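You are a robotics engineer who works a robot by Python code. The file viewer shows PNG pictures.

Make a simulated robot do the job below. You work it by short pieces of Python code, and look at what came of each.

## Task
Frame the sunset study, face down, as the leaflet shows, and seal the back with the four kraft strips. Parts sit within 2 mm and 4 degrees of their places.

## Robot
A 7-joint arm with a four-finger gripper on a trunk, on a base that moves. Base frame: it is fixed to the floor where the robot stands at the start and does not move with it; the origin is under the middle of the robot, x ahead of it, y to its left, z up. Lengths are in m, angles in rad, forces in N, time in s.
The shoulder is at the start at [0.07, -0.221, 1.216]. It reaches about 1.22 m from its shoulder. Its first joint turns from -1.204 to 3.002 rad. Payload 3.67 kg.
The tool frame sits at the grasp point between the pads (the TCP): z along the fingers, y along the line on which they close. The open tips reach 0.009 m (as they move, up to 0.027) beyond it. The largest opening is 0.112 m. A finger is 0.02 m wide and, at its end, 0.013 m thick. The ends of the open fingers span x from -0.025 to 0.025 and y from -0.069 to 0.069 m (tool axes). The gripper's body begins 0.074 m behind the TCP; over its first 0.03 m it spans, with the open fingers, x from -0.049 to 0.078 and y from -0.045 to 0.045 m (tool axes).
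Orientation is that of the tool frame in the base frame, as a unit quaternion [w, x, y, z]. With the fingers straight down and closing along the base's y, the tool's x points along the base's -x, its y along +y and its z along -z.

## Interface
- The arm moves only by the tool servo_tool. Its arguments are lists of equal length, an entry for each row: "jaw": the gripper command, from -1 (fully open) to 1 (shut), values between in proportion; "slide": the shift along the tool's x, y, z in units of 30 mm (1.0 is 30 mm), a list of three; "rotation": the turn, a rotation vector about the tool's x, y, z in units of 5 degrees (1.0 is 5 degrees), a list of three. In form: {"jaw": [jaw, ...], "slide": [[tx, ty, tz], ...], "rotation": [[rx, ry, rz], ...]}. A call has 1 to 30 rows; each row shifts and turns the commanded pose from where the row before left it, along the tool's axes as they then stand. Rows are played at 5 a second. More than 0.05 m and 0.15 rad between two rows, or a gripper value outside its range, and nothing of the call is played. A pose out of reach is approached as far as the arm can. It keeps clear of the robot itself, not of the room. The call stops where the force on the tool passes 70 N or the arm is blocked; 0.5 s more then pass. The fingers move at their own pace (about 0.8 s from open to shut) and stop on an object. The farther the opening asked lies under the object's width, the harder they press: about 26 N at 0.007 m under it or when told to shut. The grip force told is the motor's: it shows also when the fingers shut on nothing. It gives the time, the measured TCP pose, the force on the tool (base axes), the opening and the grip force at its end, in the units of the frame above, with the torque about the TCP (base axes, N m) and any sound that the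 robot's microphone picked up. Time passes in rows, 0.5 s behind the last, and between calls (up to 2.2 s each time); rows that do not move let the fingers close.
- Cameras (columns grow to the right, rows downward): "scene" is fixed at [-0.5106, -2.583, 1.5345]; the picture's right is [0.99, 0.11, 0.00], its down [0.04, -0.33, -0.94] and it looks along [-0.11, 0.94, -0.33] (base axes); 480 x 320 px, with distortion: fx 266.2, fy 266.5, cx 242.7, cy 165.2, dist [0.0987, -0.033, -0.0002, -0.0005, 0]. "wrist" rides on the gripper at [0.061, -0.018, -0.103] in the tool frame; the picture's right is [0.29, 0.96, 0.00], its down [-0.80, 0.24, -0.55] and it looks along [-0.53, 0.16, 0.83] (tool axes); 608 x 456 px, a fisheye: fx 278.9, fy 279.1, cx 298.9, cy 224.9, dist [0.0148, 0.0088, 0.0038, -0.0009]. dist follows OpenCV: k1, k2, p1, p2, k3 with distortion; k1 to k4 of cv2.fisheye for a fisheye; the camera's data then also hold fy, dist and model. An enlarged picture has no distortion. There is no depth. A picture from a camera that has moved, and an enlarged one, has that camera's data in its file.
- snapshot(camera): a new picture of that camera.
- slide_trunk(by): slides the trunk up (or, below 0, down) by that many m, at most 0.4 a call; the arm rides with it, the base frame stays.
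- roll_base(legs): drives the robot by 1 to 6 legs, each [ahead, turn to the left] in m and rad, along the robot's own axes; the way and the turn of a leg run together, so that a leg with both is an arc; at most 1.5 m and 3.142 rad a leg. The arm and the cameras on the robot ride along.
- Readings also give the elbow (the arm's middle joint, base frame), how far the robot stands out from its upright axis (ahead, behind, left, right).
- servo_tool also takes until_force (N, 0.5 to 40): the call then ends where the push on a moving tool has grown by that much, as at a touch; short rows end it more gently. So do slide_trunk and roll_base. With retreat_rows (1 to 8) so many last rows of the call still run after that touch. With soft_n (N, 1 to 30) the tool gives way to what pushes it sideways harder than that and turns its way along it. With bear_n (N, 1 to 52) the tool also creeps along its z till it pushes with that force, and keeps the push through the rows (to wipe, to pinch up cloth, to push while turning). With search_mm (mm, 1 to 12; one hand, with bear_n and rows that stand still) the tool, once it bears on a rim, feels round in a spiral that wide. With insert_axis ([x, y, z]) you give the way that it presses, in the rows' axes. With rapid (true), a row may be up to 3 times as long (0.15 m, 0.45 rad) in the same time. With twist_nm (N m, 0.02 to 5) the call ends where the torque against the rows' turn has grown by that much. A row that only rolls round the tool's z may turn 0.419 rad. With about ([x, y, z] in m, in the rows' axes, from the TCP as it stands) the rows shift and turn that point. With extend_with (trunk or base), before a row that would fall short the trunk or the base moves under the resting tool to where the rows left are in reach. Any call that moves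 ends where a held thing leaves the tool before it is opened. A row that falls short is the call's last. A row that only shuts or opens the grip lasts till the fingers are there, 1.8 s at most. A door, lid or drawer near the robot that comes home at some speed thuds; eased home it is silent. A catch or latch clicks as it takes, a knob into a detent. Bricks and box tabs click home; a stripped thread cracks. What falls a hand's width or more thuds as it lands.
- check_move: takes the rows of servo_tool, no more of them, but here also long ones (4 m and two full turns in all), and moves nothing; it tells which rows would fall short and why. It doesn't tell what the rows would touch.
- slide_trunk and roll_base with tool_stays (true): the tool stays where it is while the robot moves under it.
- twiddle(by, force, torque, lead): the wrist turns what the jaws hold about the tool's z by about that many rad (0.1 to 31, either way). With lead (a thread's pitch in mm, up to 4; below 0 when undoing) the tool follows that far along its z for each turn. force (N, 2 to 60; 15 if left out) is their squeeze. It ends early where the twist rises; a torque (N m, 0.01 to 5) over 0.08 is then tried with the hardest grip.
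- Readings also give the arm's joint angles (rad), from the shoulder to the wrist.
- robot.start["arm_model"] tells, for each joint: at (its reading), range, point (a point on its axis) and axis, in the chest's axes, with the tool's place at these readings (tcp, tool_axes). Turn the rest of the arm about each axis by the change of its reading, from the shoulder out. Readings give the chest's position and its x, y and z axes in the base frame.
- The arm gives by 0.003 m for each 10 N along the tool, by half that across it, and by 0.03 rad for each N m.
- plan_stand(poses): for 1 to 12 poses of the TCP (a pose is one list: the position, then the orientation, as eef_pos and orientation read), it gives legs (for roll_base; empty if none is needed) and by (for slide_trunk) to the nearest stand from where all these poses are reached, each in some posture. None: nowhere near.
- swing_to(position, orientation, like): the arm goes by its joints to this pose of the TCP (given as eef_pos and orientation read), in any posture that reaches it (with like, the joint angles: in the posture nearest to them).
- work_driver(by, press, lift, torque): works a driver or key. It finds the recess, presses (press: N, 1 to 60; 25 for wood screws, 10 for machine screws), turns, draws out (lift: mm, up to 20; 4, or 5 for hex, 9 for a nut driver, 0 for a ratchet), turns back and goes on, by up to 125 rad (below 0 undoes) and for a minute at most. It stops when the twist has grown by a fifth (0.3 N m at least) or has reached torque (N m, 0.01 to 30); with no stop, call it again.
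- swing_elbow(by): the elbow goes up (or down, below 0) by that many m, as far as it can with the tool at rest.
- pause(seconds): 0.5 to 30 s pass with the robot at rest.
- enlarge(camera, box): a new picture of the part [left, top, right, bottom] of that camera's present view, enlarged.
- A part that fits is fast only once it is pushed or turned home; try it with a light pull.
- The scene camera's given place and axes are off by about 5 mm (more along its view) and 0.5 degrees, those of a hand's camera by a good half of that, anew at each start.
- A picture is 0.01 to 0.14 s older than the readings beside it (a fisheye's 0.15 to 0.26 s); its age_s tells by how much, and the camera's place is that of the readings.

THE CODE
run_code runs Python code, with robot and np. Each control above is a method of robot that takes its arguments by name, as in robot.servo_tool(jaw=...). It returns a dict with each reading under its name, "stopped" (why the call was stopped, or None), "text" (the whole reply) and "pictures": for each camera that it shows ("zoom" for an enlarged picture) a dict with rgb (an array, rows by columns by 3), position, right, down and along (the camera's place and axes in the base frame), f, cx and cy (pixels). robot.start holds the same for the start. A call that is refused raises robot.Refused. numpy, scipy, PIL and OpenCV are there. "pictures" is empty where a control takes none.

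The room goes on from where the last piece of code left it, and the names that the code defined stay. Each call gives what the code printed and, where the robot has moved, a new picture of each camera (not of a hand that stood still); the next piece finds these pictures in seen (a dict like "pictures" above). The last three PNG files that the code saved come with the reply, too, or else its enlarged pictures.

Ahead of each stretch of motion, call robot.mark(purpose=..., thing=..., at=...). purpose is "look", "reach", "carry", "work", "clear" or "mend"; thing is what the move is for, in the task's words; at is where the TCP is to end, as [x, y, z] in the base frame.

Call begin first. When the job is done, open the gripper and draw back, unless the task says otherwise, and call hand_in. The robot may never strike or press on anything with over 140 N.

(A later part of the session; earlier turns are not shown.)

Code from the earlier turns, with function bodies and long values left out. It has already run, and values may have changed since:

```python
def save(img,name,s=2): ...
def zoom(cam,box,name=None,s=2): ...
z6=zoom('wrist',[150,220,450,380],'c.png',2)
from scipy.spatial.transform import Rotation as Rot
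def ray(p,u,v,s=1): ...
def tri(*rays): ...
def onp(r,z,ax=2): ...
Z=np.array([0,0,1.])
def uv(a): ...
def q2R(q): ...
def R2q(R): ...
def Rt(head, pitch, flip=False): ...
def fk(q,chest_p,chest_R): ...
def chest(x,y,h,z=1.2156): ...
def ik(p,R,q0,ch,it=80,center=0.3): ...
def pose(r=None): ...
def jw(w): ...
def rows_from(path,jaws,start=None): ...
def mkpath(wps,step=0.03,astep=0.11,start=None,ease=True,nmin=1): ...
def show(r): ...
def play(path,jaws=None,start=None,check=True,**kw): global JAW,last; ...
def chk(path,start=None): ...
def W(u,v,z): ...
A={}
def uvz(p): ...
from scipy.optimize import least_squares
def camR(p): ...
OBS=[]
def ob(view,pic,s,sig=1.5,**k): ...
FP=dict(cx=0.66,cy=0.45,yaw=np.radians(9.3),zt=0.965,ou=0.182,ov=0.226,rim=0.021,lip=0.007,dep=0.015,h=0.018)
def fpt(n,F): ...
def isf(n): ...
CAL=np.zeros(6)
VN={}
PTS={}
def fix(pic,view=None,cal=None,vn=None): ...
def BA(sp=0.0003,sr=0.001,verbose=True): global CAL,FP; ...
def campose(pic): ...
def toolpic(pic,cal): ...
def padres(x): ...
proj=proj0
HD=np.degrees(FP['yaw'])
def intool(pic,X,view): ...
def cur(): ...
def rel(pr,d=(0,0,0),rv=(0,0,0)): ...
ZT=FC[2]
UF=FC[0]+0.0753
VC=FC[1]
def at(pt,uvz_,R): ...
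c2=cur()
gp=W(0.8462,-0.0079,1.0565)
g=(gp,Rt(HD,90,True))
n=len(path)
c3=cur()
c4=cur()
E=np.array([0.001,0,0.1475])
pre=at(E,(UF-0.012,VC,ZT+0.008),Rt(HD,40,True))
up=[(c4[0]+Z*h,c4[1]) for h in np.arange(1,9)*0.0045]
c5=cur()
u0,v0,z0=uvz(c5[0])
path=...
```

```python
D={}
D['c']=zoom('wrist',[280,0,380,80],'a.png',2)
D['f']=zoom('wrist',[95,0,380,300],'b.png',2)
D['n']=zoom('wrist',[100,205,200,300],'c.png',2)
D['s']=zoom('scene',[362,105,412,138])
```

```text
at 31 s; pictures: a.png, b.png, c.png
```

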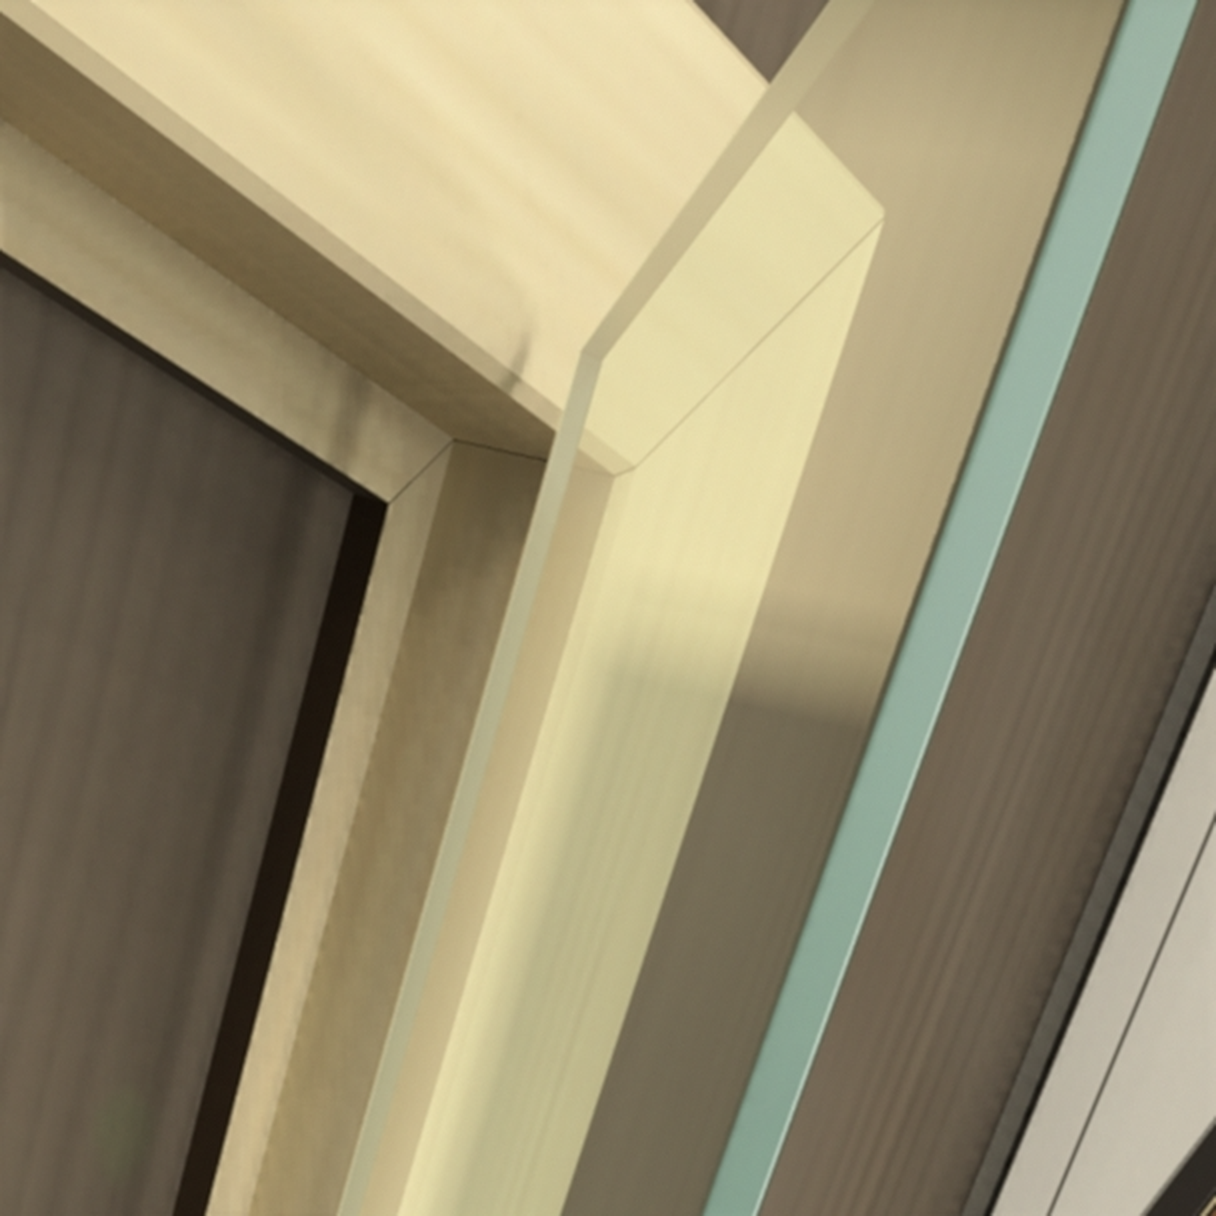

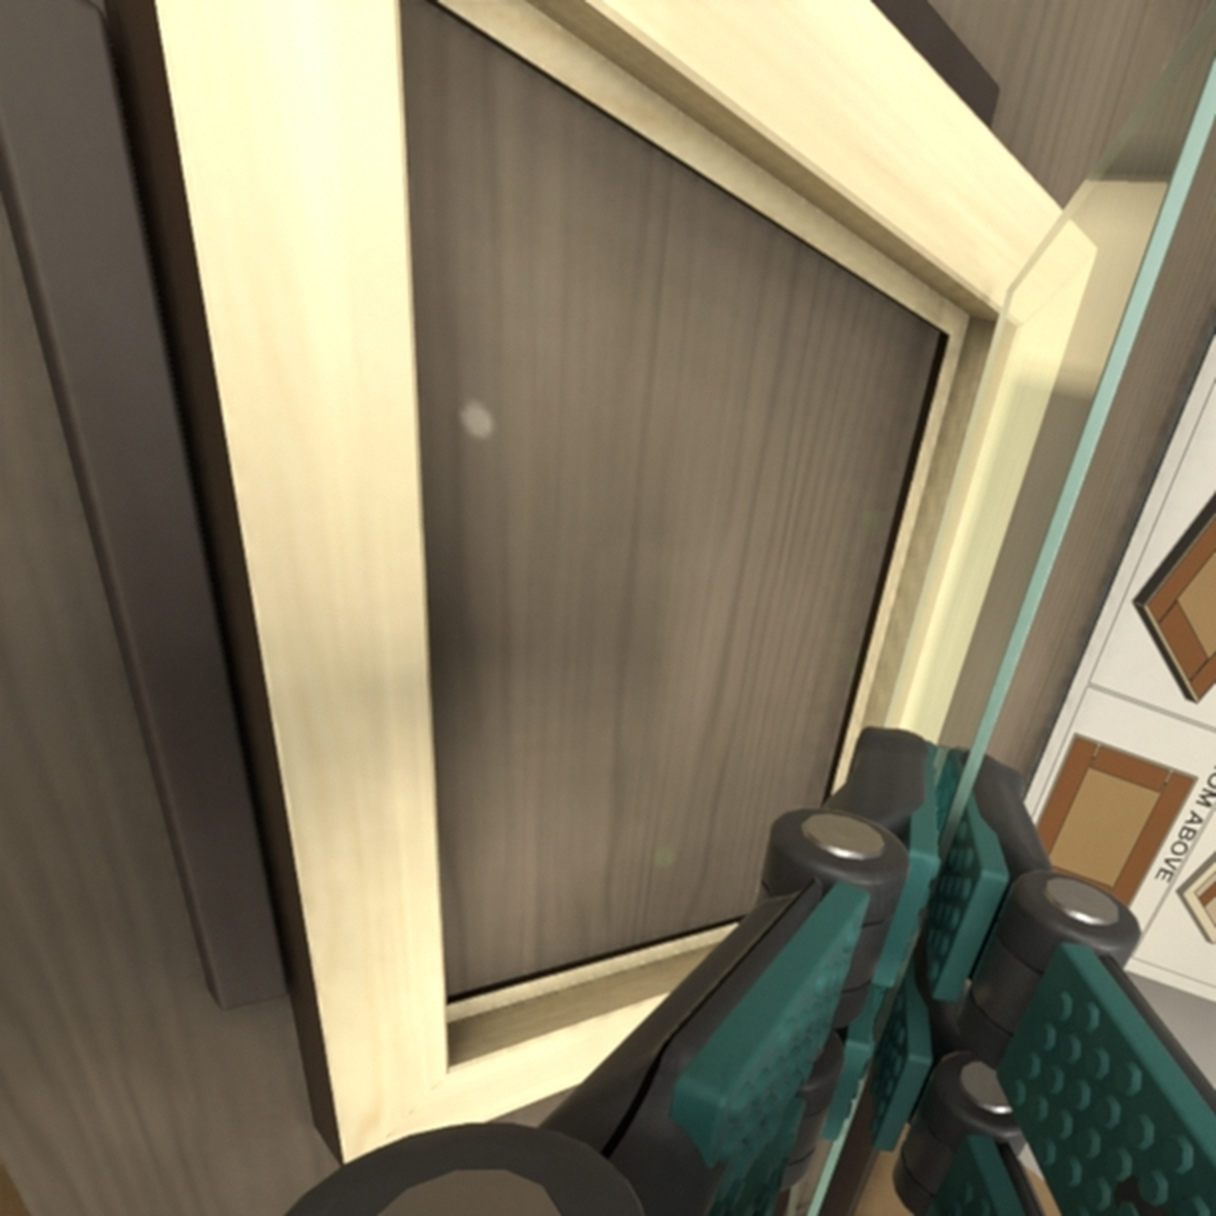

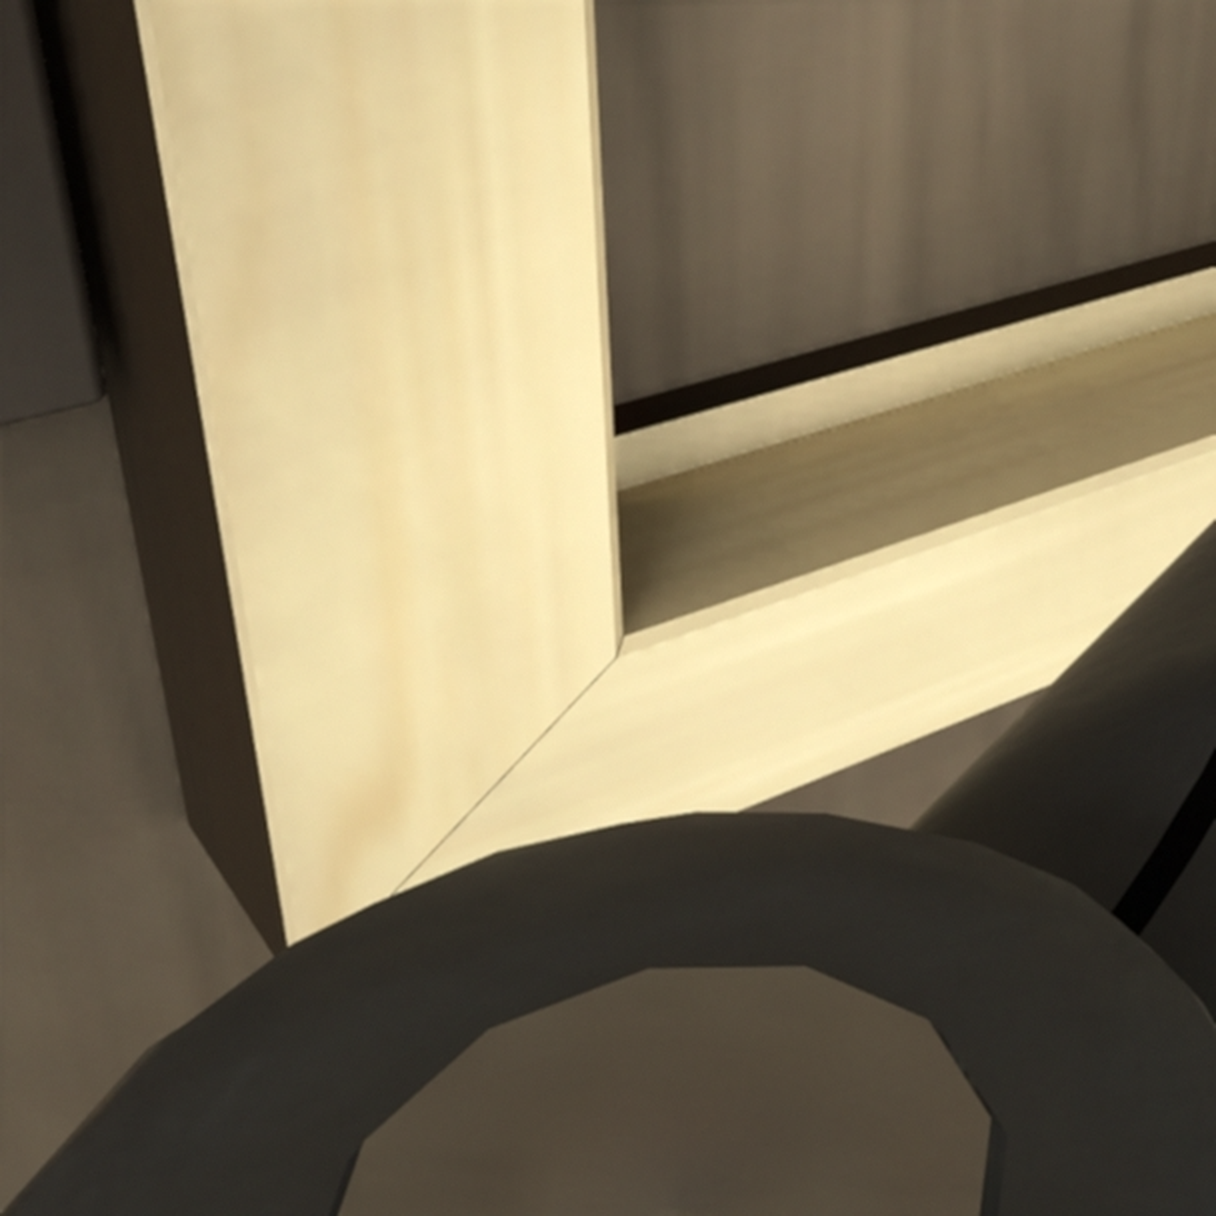

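```python
FP['ch']=0.001
def fpt(n,F):
    u,v=uv(np.degrees(F['yaw']));k=n[0];su=-1 if n[2]=='n' else 1;sv=-1 if n[3]=='l' else 1
    ins={'o':0,'b':0,'i':F['rim'],'l':F['rim']+F['lip'],'w':F['rim']+F['ch'],'r':F['rim']+F['ch']}[k];z=F['zt']-{'o':0,'i':0,'b':F['h'],'l':F['dep'],'r':F['dep'],'w':F['ch']}[k]
    return np.array([F['cx'],F['cy'],z])+su*(F['ou']/2-ins)*u+sv*(F['ov']/2-ins)*v
ob('D',D['c'],2,sig=2.5,o_fh=(886,215),i_fh=(636,467),w_fh=(614,476),r_fh=(455,440),l_fh=(388,503))
ob('D',D['n'],2,sig=2.5,i_nl=(618,655),w_nl=(624,636),b_nl=(188,823))
ob('D',D['f'],2,dot3=(477,419),dot4=(665,856),l_fh=(948,336),o_fh=(1098,248))
OBS[:]=[o for o in OBS if not(o[2].startswith('i_') and (o[1] is A['frame'] or o[1] is z6))]
BA(sp=0.001,sr=0.004)
def fl(X,F=None):
    F=F or FP;u,v=uv(np.degrees(F['yaw']));d=np.array(X)-[F['cx'],F['cy'],F['zt']];return np.array([d@u,d@v,d[2]])
def toolpose(pic,view):
    c=fix(pic,view);t=toolpic(pic,CAL);R=camR(c)@camR(t).T;return c['position']-R@t['position'],R
def lineres(pic,P,Q,pts,s=2):
    o=np.array(pic['position']);n=np.cross(P-o,Q-o);n/=np.linalg.norm(n)
    return [ray(pic,a,b,s)[1]@n for a,b in pts]
def fitplate(obs,t,E0,Wd=0.198,H=0.148,sig=0.0006,pri=(0.002,0.0005,0.001,0.02,0.01,0.005)):
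    def res(x):
        R=Rot.from_rotvec(x[3:]).as_matrix();c=np.array([0,0,0.013])
        def P(a,b,d): return c+x[:3]+R@(np.array([E0[0]+a*Wd/2,b*t/2,E0[2]-H*(1-d)])-c)
        r=[]
        for pic,k,face,pts in obs:
            L={'side':(P(1,face,0),P(1,face,1)),'bot':(P(1,face,1),P(-1,face,1)),'top':(P(1,face,0),P(-1,face,0)),'side2':(P(-1,face,0),P(-1,face,1))}[k]
            r+=[e/sig for e in lineres(toolpic(pic,CAL),*L,pts)]
        return np.r_[r,x/np.array(pri)]
    s=least_squares(res,np.zeros(6),x_scale=0.001);sd=np.sqrt(np.diag(np.linalg.inv(s.jac.T@s.jac)))
    print('plate',s.x,sd,s.fun.round(1));R=Rot.from_rotvec(s.x[3:]).as_matrix();c=np.array([0,0,0.013])
    return c+s.x[:3]+R@(np.array([E0[0],0,E0[2]])-c),R
Eg,Rg=fitplate([(D['c'],'side',-1,[(581,351),(826,0)]),(D['c'],'side',1,[(603,360),(872,0)]),(D['c'],'bot',-1,[(581,351),(338,1215)]),(D['c'],'bot',1,[(603,360),(355,1215)]),(D['c'],'top',-1,[(1127,0),(703,1215)]),(D['c'],'top',1,[(1197,0),(757,1215)]),(D['f'],'top',0,[(815,1214)])],0.002,E)
tp=toolpose(D['c'],'D');cp=campose(D['c'])
print('true-meas',tp[0]-cp[0],Rot.from_matrix(tp[1]@cp[1].T).as_rotvec())
for a,d in ((1,0),(-1,0),(1,1),(-1,1)):print(a,d,fl(tp[0]+tp[1]@(Eg+Rg@[a*0.099,0,-d*0.148])))
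print('walls',FP['ou']/2-FP['rim']-FP['ch'],FP['ov']/2-FP['rim']-FP['ch'])
```

```text
cost 45.375043883491266 n 265
CAL [ 0.0005 -0.0008  0.0046  0.0005  0.0023  0.001 ] [0.0004 0.0005 0.0007 0.002  0.0019 0.0014]
{'cx': (0.6853, 0.0009), 'cy': (0.4457, 0.0008), 'yaw': (0.1613, 0.0022), 'zt': (0.9323, 0.0012), 'ou': (0.1999, 0.0006), 'ov': (0.25, 0.0008), 'rim': (0.0244, 0.0001), 'lip': (0.0067, 0.0001), 'dep': (0.0174, 0.0003), 'h': (0.0208, 0.0003), 'ch': (0.0007, 0.0001)} 9.243695311068388
A [ 0.0004  0.0006 -0.0005  0.0076  0.0022  0.0021]
B [-0.      0.0009  0.0003 -0.0018  0.0002  0.0007]
C [-0.0003 -0.001   0.0001  0.0025  0.0013 -0.0069]
D [-0.0005 -0.0001  0.0008 -0.0012 -0.002  -0.0022]
S [ 0.0002  0.     -0.0004 -0.0012  0.0021  0.0042]
  big B i_nl [-3.1431 -0.4002]
  big B i_nh [-0.9939 -3.05  ]
  big D i_fh [-7.086   3.4565]
  big D i_nl [ 0.8035 -5.175 ]
plate [ 0.0042  0.0008  0.0003  0.0273 -0.0054 -0.0017] [0.0006 0.0002 0.0009 0.001  0.0041 0.001 ] [-0.8 -1.   0.9  1.1 -1.7 -1.2  0.   2.8 -1.  -1.4  0.7  1.9 -0.7  2.1  1.5  0.3  1.4 -0.5 -0.3]
true-meas [ 0.0003 -0.0006 -0.0008] [-0.0022  0.002  -0.001 ]
1 0 [0.0593 0.1029 0.0053]
-1 0 [ 0.0598 -0.0951  0.0059]
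1 1 [-0.0515  0.1029  0.1035]
-1 1 [-0.0509 -0.0951  0.1041]
walls 0.07484401312373255 0.09987770250760182
at 31 s; pictures: none, as the robot has not moved
```

```python
U,V=uv(np.degrees(FP['yaw']));HD=np.degrees(FP['yaw']);FC=uvz([FP['cx'],FP['cy'],FP['zt']]);ZT=FC[2];UF=FC[0]+0.075;VC=FC[1]
c=cur()
path=[(c[0]+W(*d),c[1]) for d in [(0.002,-0.0028,-0.001),(0.003,-0.0038,-0.002),(0.004,-0.0038,-0.004),(0.004,-0.0038,-0.006),(0.005,-0.0038,-0.009),(0.006,-0.0038,-0.012),(0.007,-0.0038,-0.015),(0.008,-0.0038,-0.018),(0.009,-0.0038,-0.02)]]
r=play(path,1,start=c,until_force=2.5)
D2={};D2['c']=zoom('wrist',[280,0,380,80],'a.png',2);D2['n']=zoom('wrist',[90,205,200,305],'c.png',2)
```

```text
t 32.7 pos [0.6444 0.4338 1.0167] uvz [0.7057 0.3247 1.0167] pitch 40.13 xhead 9.72 xz 0.13 F [1.1, 0.1, -2.1] T [-0.05, 0.11, 0.01] open 0.0021 grip 21.8 stopped None
    joint angles: [2.054, 0.504, 0.866, 2.059, 0.988, 1.471, 0.691] | joints allow a turn about the tool's z of: [2.793, -4.014]
at 33 s; pictures: scene, wrist, a.png, c.png
```

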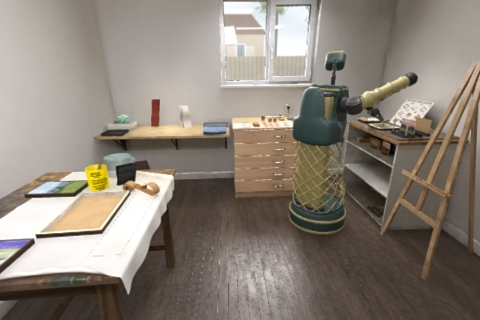

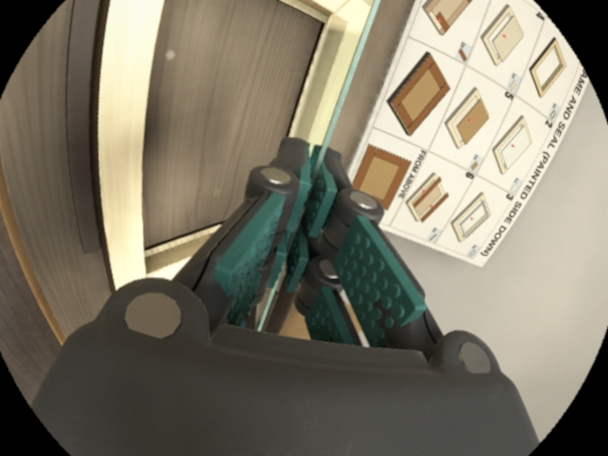

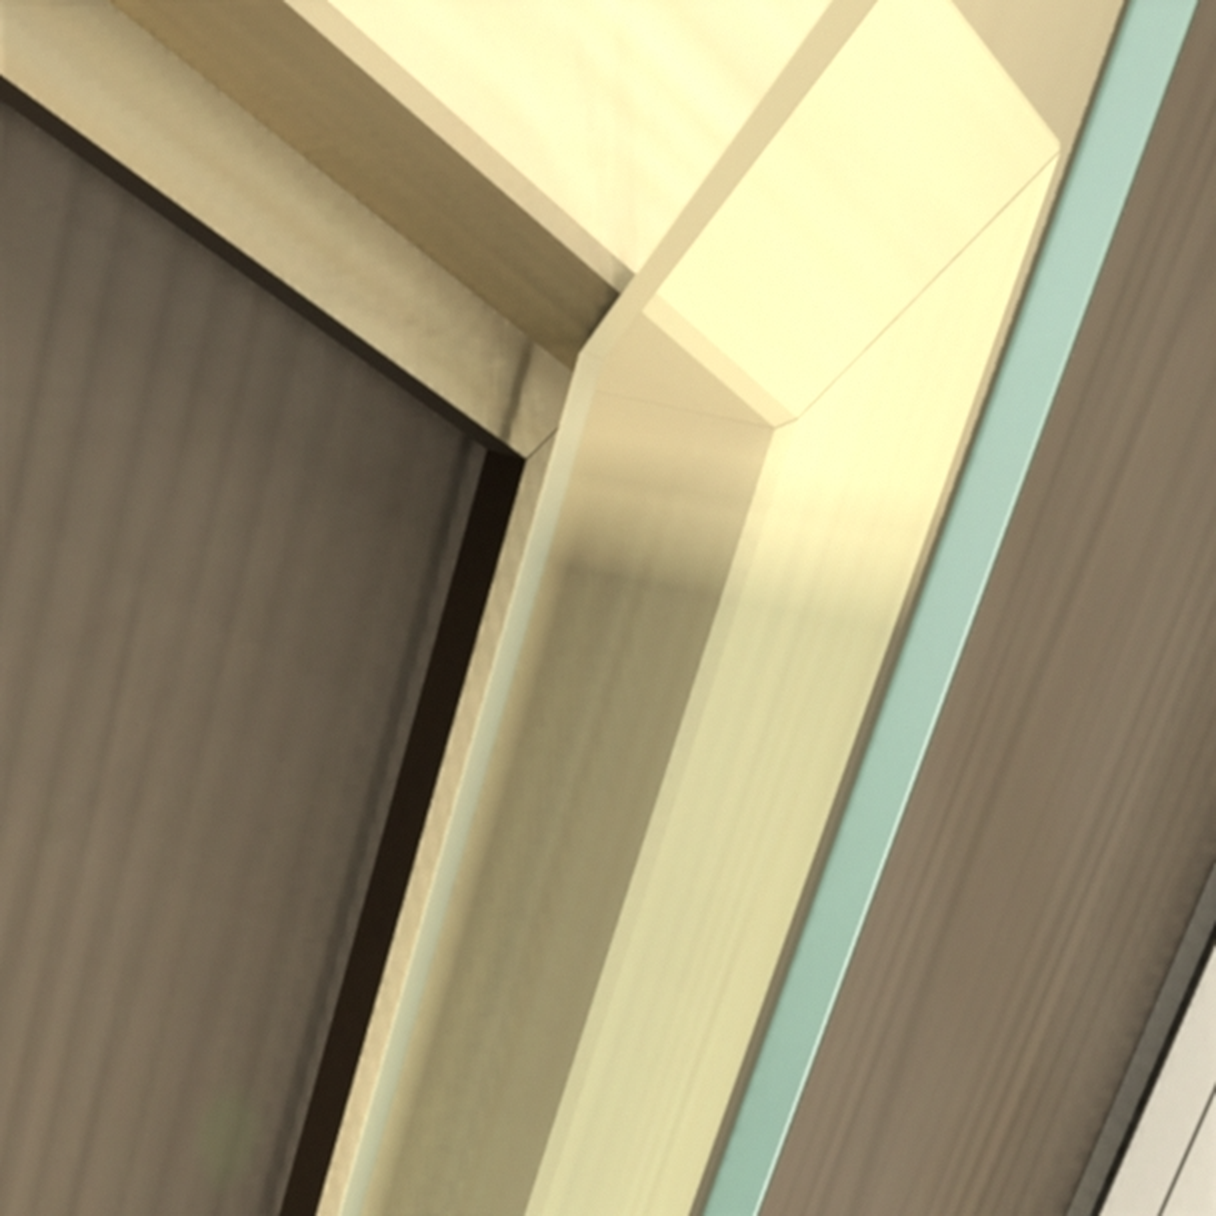

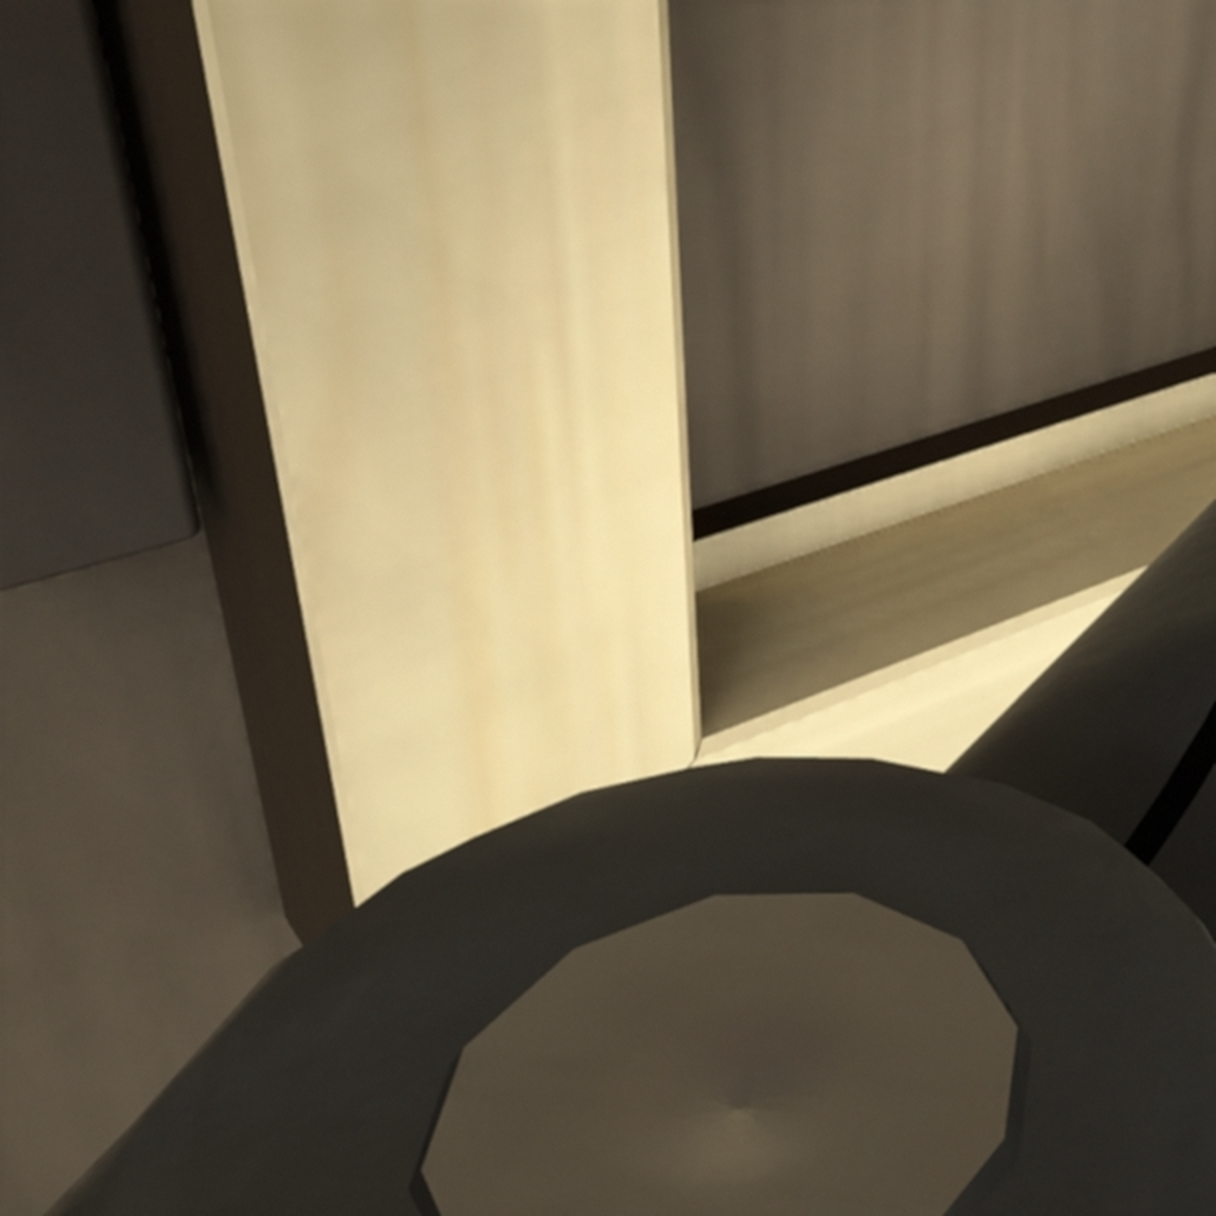

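```python
def locate(view,items,sp=0.0015,sr=0.005):
    def res(x):
        r=[]
        for pic,d in items:
            c=fix(pic,vn=x)
            for n,a in d.items(): r+=list((proj(c,fpt(n,FP) if isf(n) else PTS[n],2)[0]-a)/2.5)
        return np.r_[r,x[:3]/sp,x[3:]/sr]
    s=least_squares(res,np.zeros(6),x_scale=0.001,loss='soft_l1',f_scale=2);VN[view]=s.x
    tp=toolpose(items[0][0],view);cp=campose(items[0][0])
    print('locate',s.fun.round(1),'\n true-meas',uvz(tp[0]-cp[0]),uvz(Rot.from_matrix(tp[1]@cp[1].T).as_rotvec()));return tp
def corners(tp,Eg,Rg):
    for a,d in ((1,0),(-1,0),(1,1),(-1,1)):print('  corner',a,d,fl(tp[0]+tp[1]@(Eg+Rg@[a*0.099,0,-d*0.148])))
tp=locate('D2',[(D2['c'],dict(o_fh=(1061,149),w_fh=(773,428),l_fh=(525,459))),(D2['n'],dict(w_nl=(701,741),b_nl=(285,914)))])
corners(tp,Eg,Rg)
def platepose(th,du,dz,dv=0.0):
    R=Rt(HD,th,True)@Rg.T;return at(Eg,(FC[0]+du,VC+dv,ZT+dz),R)
tg=platepose(26.5,0.0728,-0.0148)
path=mkpath([tg],step=0.012,astep=0.06,start=tp)
e0=tp[0]+tp[1]@Eg;e1=tg[0]+tg[1]@Eg;n=len(path)
fr=[Rot.from_matrix(tp[1].T@R).magnitude()/Rot.from_matrix(tp[1].T@tg[1]).magnitude() for p,R in path]
path=[(e0+(e1-e0)*f-R@Eg,R) for f,(p,R) in zip(fr,path)]
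r=play(path,1,start=tp,until_force=5)
D3={};D3['c']=zoom('wrist',[280,0,380,80],'a.png',2);D3['f']=zoom('wrist',[110,0,380,320],'b.png',2);zoom('scene',[358,105,408,138],'c.png',2);
```

```text
locate [-0.  -1.5 -0.1  0.7  0.2  0.9 -0.1 -1.7 -0.1  1.2 -0.8  0.2 -1.3  0.  -0.4 -0.2] 
 true-meas [-0.0024  0.0004 -0.0001] [-0.0003  0.0021 -0.0005]
  corner 1 0 [ 0.0668  0.0998 -0.0127]
  corner -1 0 [ 0.0674 -0.0982 -0.0128]
  corner 1 1 [-0.0437  0.0995  0.0857]
  corner -1 1 [-0.0432 -0.0985  0.0856]
t 34.8 pos [0.628  0.4326 0.9799] uvz [0.6893 0.3261 0.9799] pitch 24.92 xhead 9.63 xz 0.01 F [-0.2, -0.1, -2.1] T [-0.03, 0.11, 0.02] open 0.0021 grip 21.6 stopped None
    joint angles: [1.99, 0.377, 0.766, 2.089, 0.78, 1.662, 0.899] | joints allow a turn about the tool's z of: [2.618, -3.316]
at 35 s; pictures: scene, wrist, a.png, b.png, c.png
```

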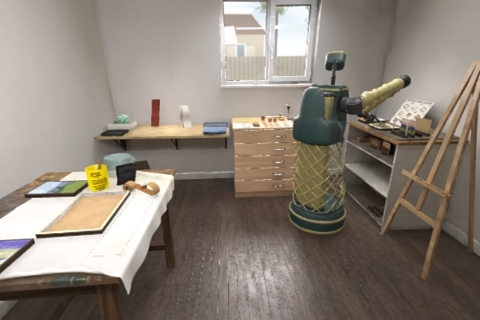

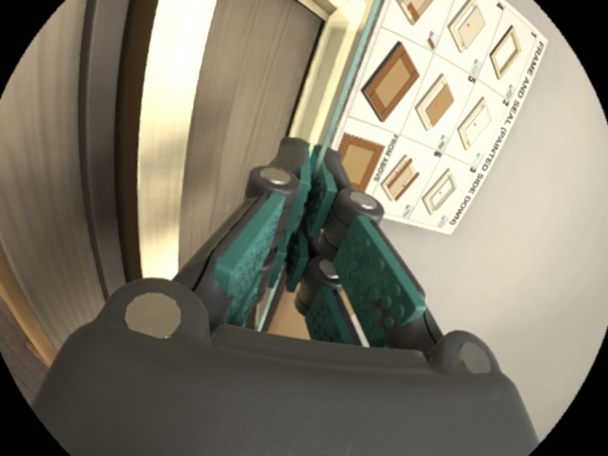

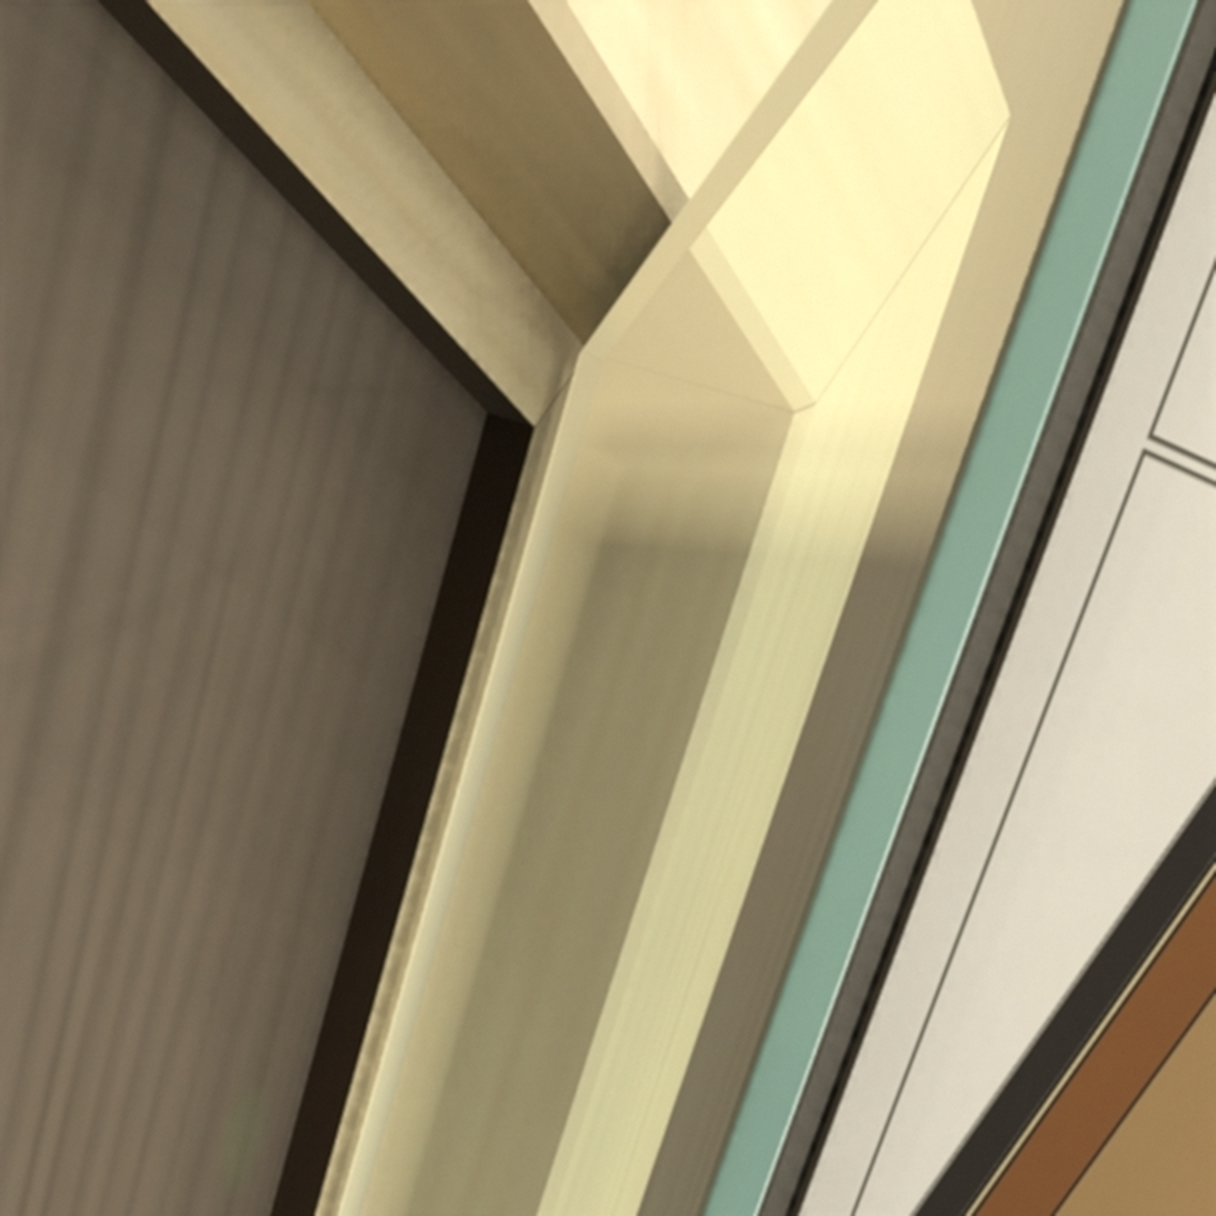

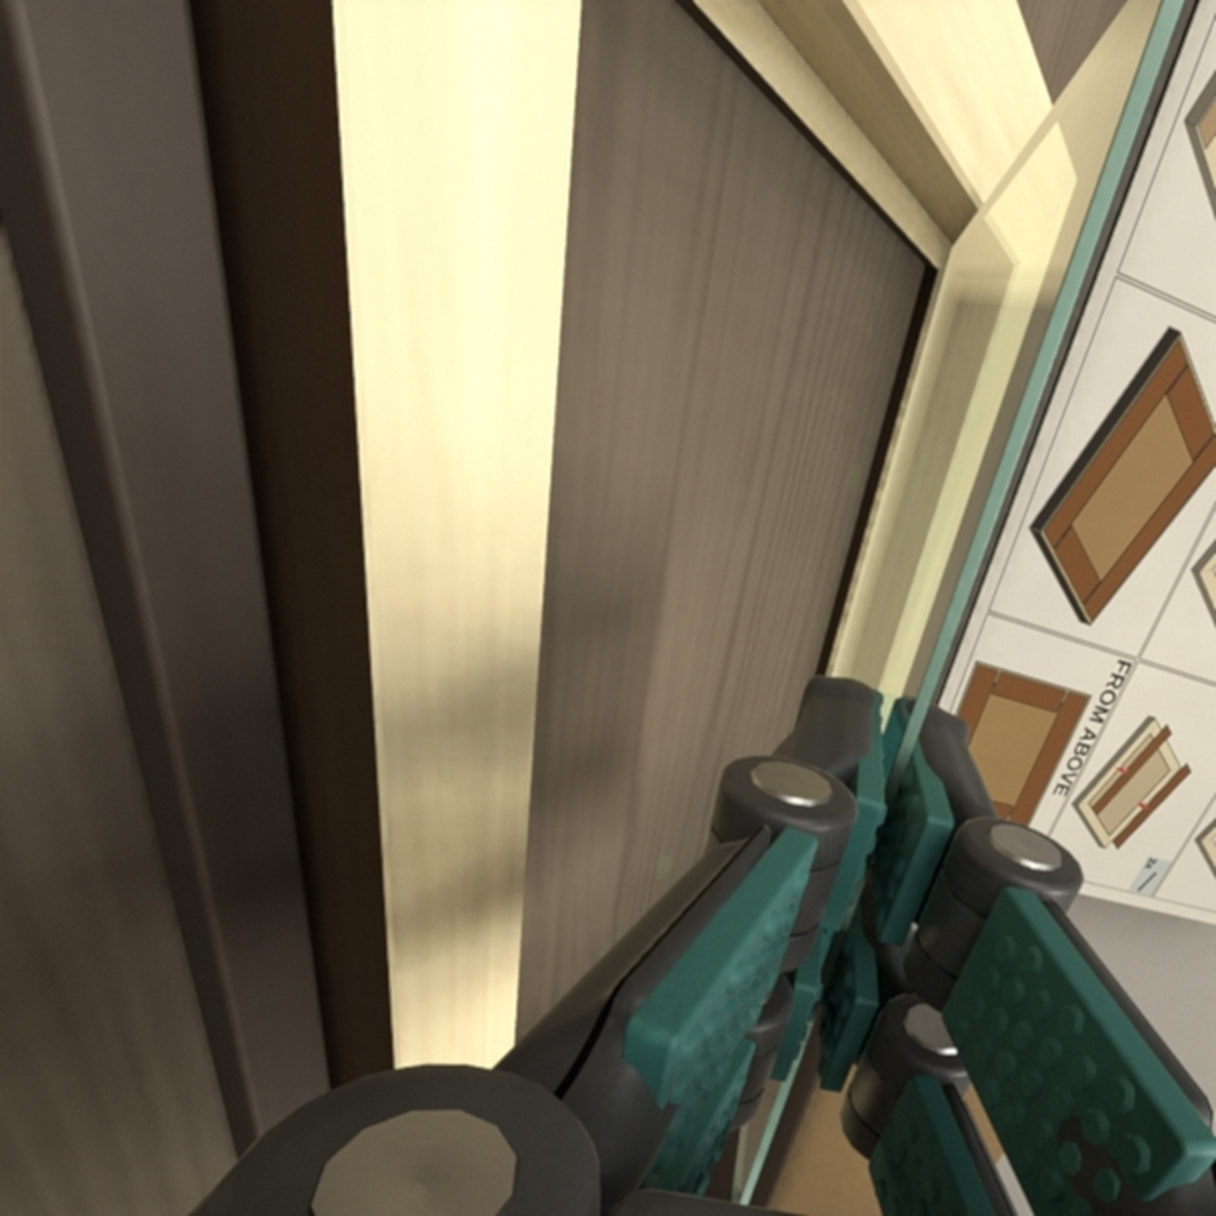

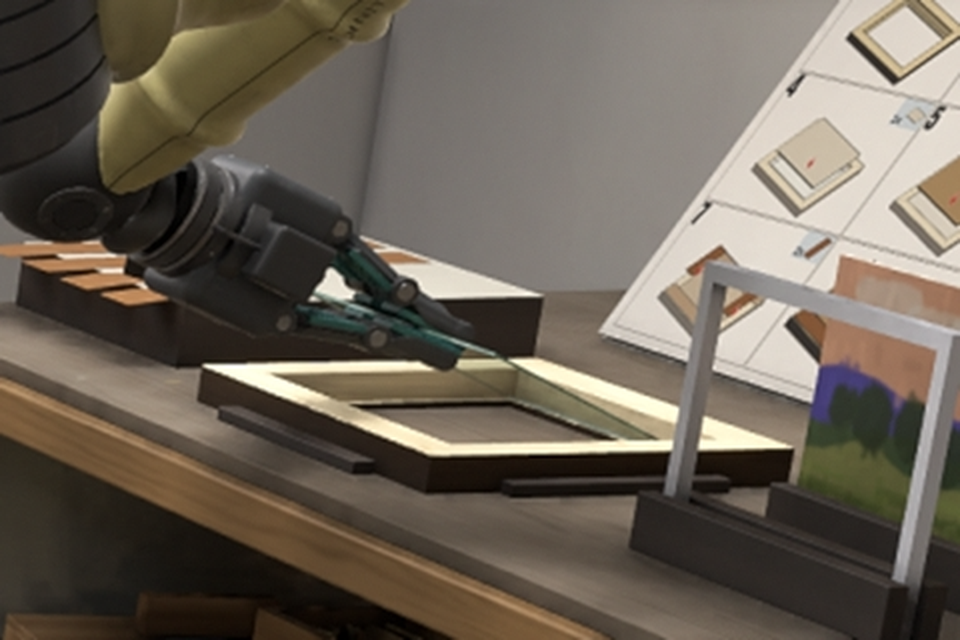

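```python
def locate(view,items,sp=0.0015,sr=0.005):
    def res(x):
        r=[]
        for pic,d in items:
            c=fix(pic,vn=x)
            for n,a in d.items():
                if '__' in n:
                    n1,n2=n.split('__');r+=[e/0.002 for e in lineres(c,fpt(n1,FP),fpt(n2,FP),a)]
                else: r+=list((proj(c,fpt(n,FP) if isf(n) else PTS[n],2)[0]-a)/2.5)
        return np.r_[r,x[:3]/sp,x[3:]/sr]
    s=least_squares(res,np.zeros(6),x_scale=0.001,loss='soft_l1',f_scale=2);VN[view]=s.x
    tp=toolpose(items[0][0],view);cp=campose(items[0][0])
    print('locate',s.fun.round(1),'\n true-meas',uvz(tp[0]-cp[0]),uvz(Rot.from_matrix(tp[1]@cp[1].T).as_rotvec()));return tp
tp=locate('D3',[(D3['c'],dict(o_fh=(1010,114),w_fh=(793,413),l_fh=(534,427))),(D3['f'],dict(o_nl__o_nh=[(332,0),(394,1060)],i_nl__i_nh=[(582,0),(517,1040)],l_fl__l_fh=[(828,672)],l_nh__l_fh=[(692,0)]))])
corners(tp,Eg,Rg);print(Eg,fl(tp[0]))
H=0.148
def release_path(tp,Eg,Rg,t,floor,w=0.04,a1=58,a2=72,clear=0.0025,bias=0.0008,ztip=0.0265):
    top=Eg+Rg@[0,0,-H];s0=ztip-top[2];ex=top[0]
    a0=np.degrees(np.arcsin(-tp[1][2,2]))
    def C(th): return np.array([UF+bias-H*np.cos(th)-t*np.sin(th),VC,ZT+floor+H*np.sin(th)])
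    def st(c,al,s,w_): return at((ex,-w_/2,ztip-s),c,Rt(HD,al,True))
    sd=lambda a:np.sin(np.radians(a));cd=lambda a:np.cos(np.radians(a))
    c0=uvz(tp[0]+tp[1]@[ex,-t/2,top[2]]);th0=np.arcsin((c0[2]-ZT-floor)/H)
    th1=np.arcsin((clear+0.013*cd(a1)+s0*sd(a1)-floor)/H)
    print('th0,th1',np.degrees([th0,th1]),'s0',s0,'shift',C(th0)-c0)
    P=[st(C(th0),a0,s0,t)];J=[1]
    n=int(np.ceil((a1-a0)/5))+2
    for i in range(1,n+1):
        f=min(1,i/5);w_=t+(w-t)*f;al=a0+(a1-a0)*max(0,i-2)/(n-2)
        P.append(st(C(th0+(th1-th0)*f),al,s0,w_));J.append(jw(max(w_,0.014)))
    n1=len(P)
    T1=C(th1)+s0*np.array([cd(a1),0,-sd(a1)])
    zT=ZT+clear+0.013*cd(a2);th2=np.arcsin((zT-ZT-floor)/H);T2=C(th2);T2[2]=zT
    for i in range(1,9):
        f=i/8;al=a1+(a2-a1)*f;T=T1+(T2-T1)*f;T[2]=ZT+clear+0.013*cd(al);P.append(st(T,al,0,w));J.append(jw(w))
    for du,dz in ((-0.002,0),(-0.005,0),(-0.009,0.001)):P.append(st(T2+[du,0,dz],a2,0,w));J.append(jw(w))
    return P,J,n1
P,J,n1=release_path(tp,Eg,Rg,0.002,-0.017)
for (p,R),j in zip(P,J):
    w_=(1-j)*0.056;print(fl(p),round(np.degrees(np.arcsin(-R[2,2])),1),round(w_,3),'tip',fl(p+R@[0,-w_/2-0.013,0.0265]),'joint',fl(p+R@[0,-w_/2-0.022,-0.022])[[0,2]],'body',fl(p+R@[0,-0.046,-0.074])[[0,2]])
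chk(P,tp);
```

```text
locate [-0.4 -1.9  0.4  0.6 -0.1  1.2 -0.2 -0.4 -0.2  1.1  0.5  0.7  0.2  0.1 -0.2  0.4 -0.8  0.2] 
 true-meas [-0.0002  0.0002 -0.0001] [ 0.0032  0.0034 -0.0004]
  corner 1 0 [ 0.0746  0.0996 -0.0171]
  corner -1 0 [ 0.0751 -0.0984 -0.0168]
  corner 1 1 [-0.0578  0.0993  0.0491]
  corner -1 1 [-0.0573 -0.0987  0.0494]
[ 0.0045 -0.0029  0.1477] [-0.0578 -0.005   0.0481]
th0,th1 [25.7558 19.3591] s0 0.026733568946529288 shift [ 0.0001 -0.0003  0.    ]
[-0.0577 -0.0053  0.0481] 25.0 0.0 tip [-0.0392 -0.0053  0.0251] joint [-0.087   0.0375] body [-0.1442  0.0377]
[-0.0575 -0.0053  0.0486] 25.0 0.014 tip [-0.0419 -0.0053  0.0192] joint [-0.0897  0.0316] body [-0.144   0.0382]
[-0.0572 -0.0053  0.049 ] 25.0 0.017 tip [-0.0423 -0.0053  0.0182] joint [-0.09    0.0306] body [-0.1437  0.0386]
[-0.0559 -0.0053  0.0489] 29.7 0.025 tip [-0.0455 -0.0053  0.0137] joint [-0.0921  0.0299] body [-0.143   0.0456]
[-0.0541 -0.0053  0.0484] 34.4 0.032 tip [-0.0487 -0.0053  0.0093] joint [-0.0938  0.0293] body [-0.1411  0.0523]
[-0.0517 -0.0053  0.0474] 39.1 0.04 tip [-0.052  -0.0053  0.0051] joint [-0.0953  0.0287] body [-0.1381  0.0585]
[-0.0505 -0.0053  0.0463] 43.9 0.04 tip [-0.0542 -0.0053  0.0042] joint [-0.0954  0.0313] body [-0.1357  0.0644]
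[-0.0493 -0.0053  0.0451] 48.6 0.04 tip [-0.0566 -0.0053  0.0034] joint [-0.0954  0.0338] body [-0.1328  0.0702]
[-0.0483 -0.0053  0.0438] 53.3 0.04 tip [-0.0589 -0.0053  0.0029] joint [-0.0951  0.0364] body [-0.1294  0.0757]
[-0.0474 -0.0053  0.0425] 58.0 0.04 tip [-0.0614 -0.0053  0.0025] joint [-0.0947  0.0389] body [-0.1256  0.0808]
[-0.0489 -0.0053  0.042 ] 59.8 0.04 tip [-0.0641 -0.0053  0.0025] joint [-0.0963  0.0399] body [-0.126   0.0828]
[-0.0505 -0.0053  0.0415] 61.5 0.04 tip [-0.0668 -0.0053  0.0025] joint [-0.0979  0.0408] body [-0.1262  0.0846]
[-0.052  -0.0053  0.041 ] 63.2 0.04 tip [-0.0696 -0.0053  0.0025] joint [-0.0994  0.0418] body [-0.1264  0.0864]
[-0.0536 -0.0053  0.0405] 65.0 0.04 tip [-0.0723 -0.0053  0.0025] joint [-0.1009  0.0427] body [-0.1265  0.0881]
[-0.0551 -0.0053  0.0399] 66.7 0.04 tip [-0.075  -0.0053  0.0025] joint [-0.1024  0.0435] body [-0.1266  0.0897]
[-0.0567 -0.0053  0.0393] 68.5 0.04 tip [-0.0777 -0.0053  0.0025] joint [-0.1038  0.0443] body [-0.1266  0.0912]
[-0.0582 -0.0053  0.0386] 70.2 0.04 tip [-0.0803 -0.0053  0.0025] joint [-0.1052  0.0451] body [-0.1265  0.0927]
[-0.0598 -0.0053  0.0379] 72.0 0.04 tip [-0.083  -0.0053  0.0025] joint [-0.1065  0.0458] body [-0.1264  0.0941]
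[-0.0618 -0.0053  0.0379] 72.0 0.04 tip [-0.085  -0.0053  0.0025] joint [-0.1085  0.0458] body [-0.1284  0.0941]
[-0.0648 -0.0053  0.0379] 72.0 0.04 tip [-0.088  -0.0053  0.0025] joint [-0.1115  0.0458] body [-0.1314  0.0941]
[-0.0688 -0.0053  0.0389] 72.0 0.04 tip [-0.092  -0.0053  0.0035] joint [-0.1155  0.0468] body [-0.1354  0.0951]
21 rows: every row is in reach
at 35 s; pictures: scene, wrist
```

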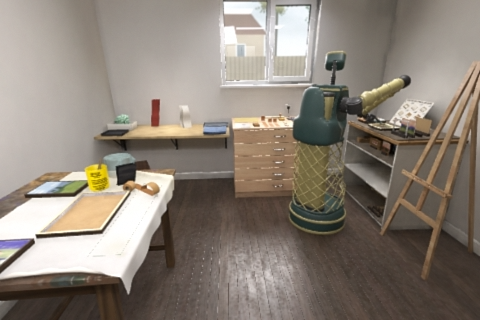

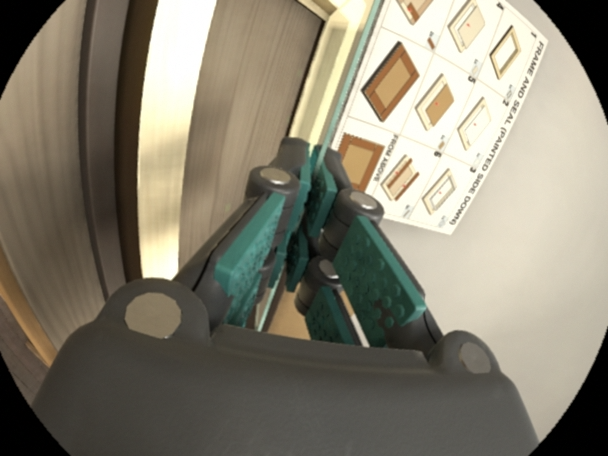

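```python
r=play(P[1:n1],J[1:n1],start=tp)
zoom('wrist',[110,0,380,320],'b.png',2);zoom('scene',[358,105,408,138],'c.png',2);
```

```text
t 37.0 pos [0.6379 0.4323 0.9749] uvz [0.6991 0.3242 0.9749] pitch 57.54 xhead 8.98 xz 0.09 F [-1.2, -0.6, -0.4] T [0.0, -0.01, 0.06] open 0.0403 grip 0.0 stopped None
    joint angles: [1.997, 0.576, 0.934, 1.99, 1.211, 1.319, 0.531] | joints allow a turn about the tool's z of: [2.618, -3.665]
at 37 s; pictures: scene, wrist, b.png, c.png
```

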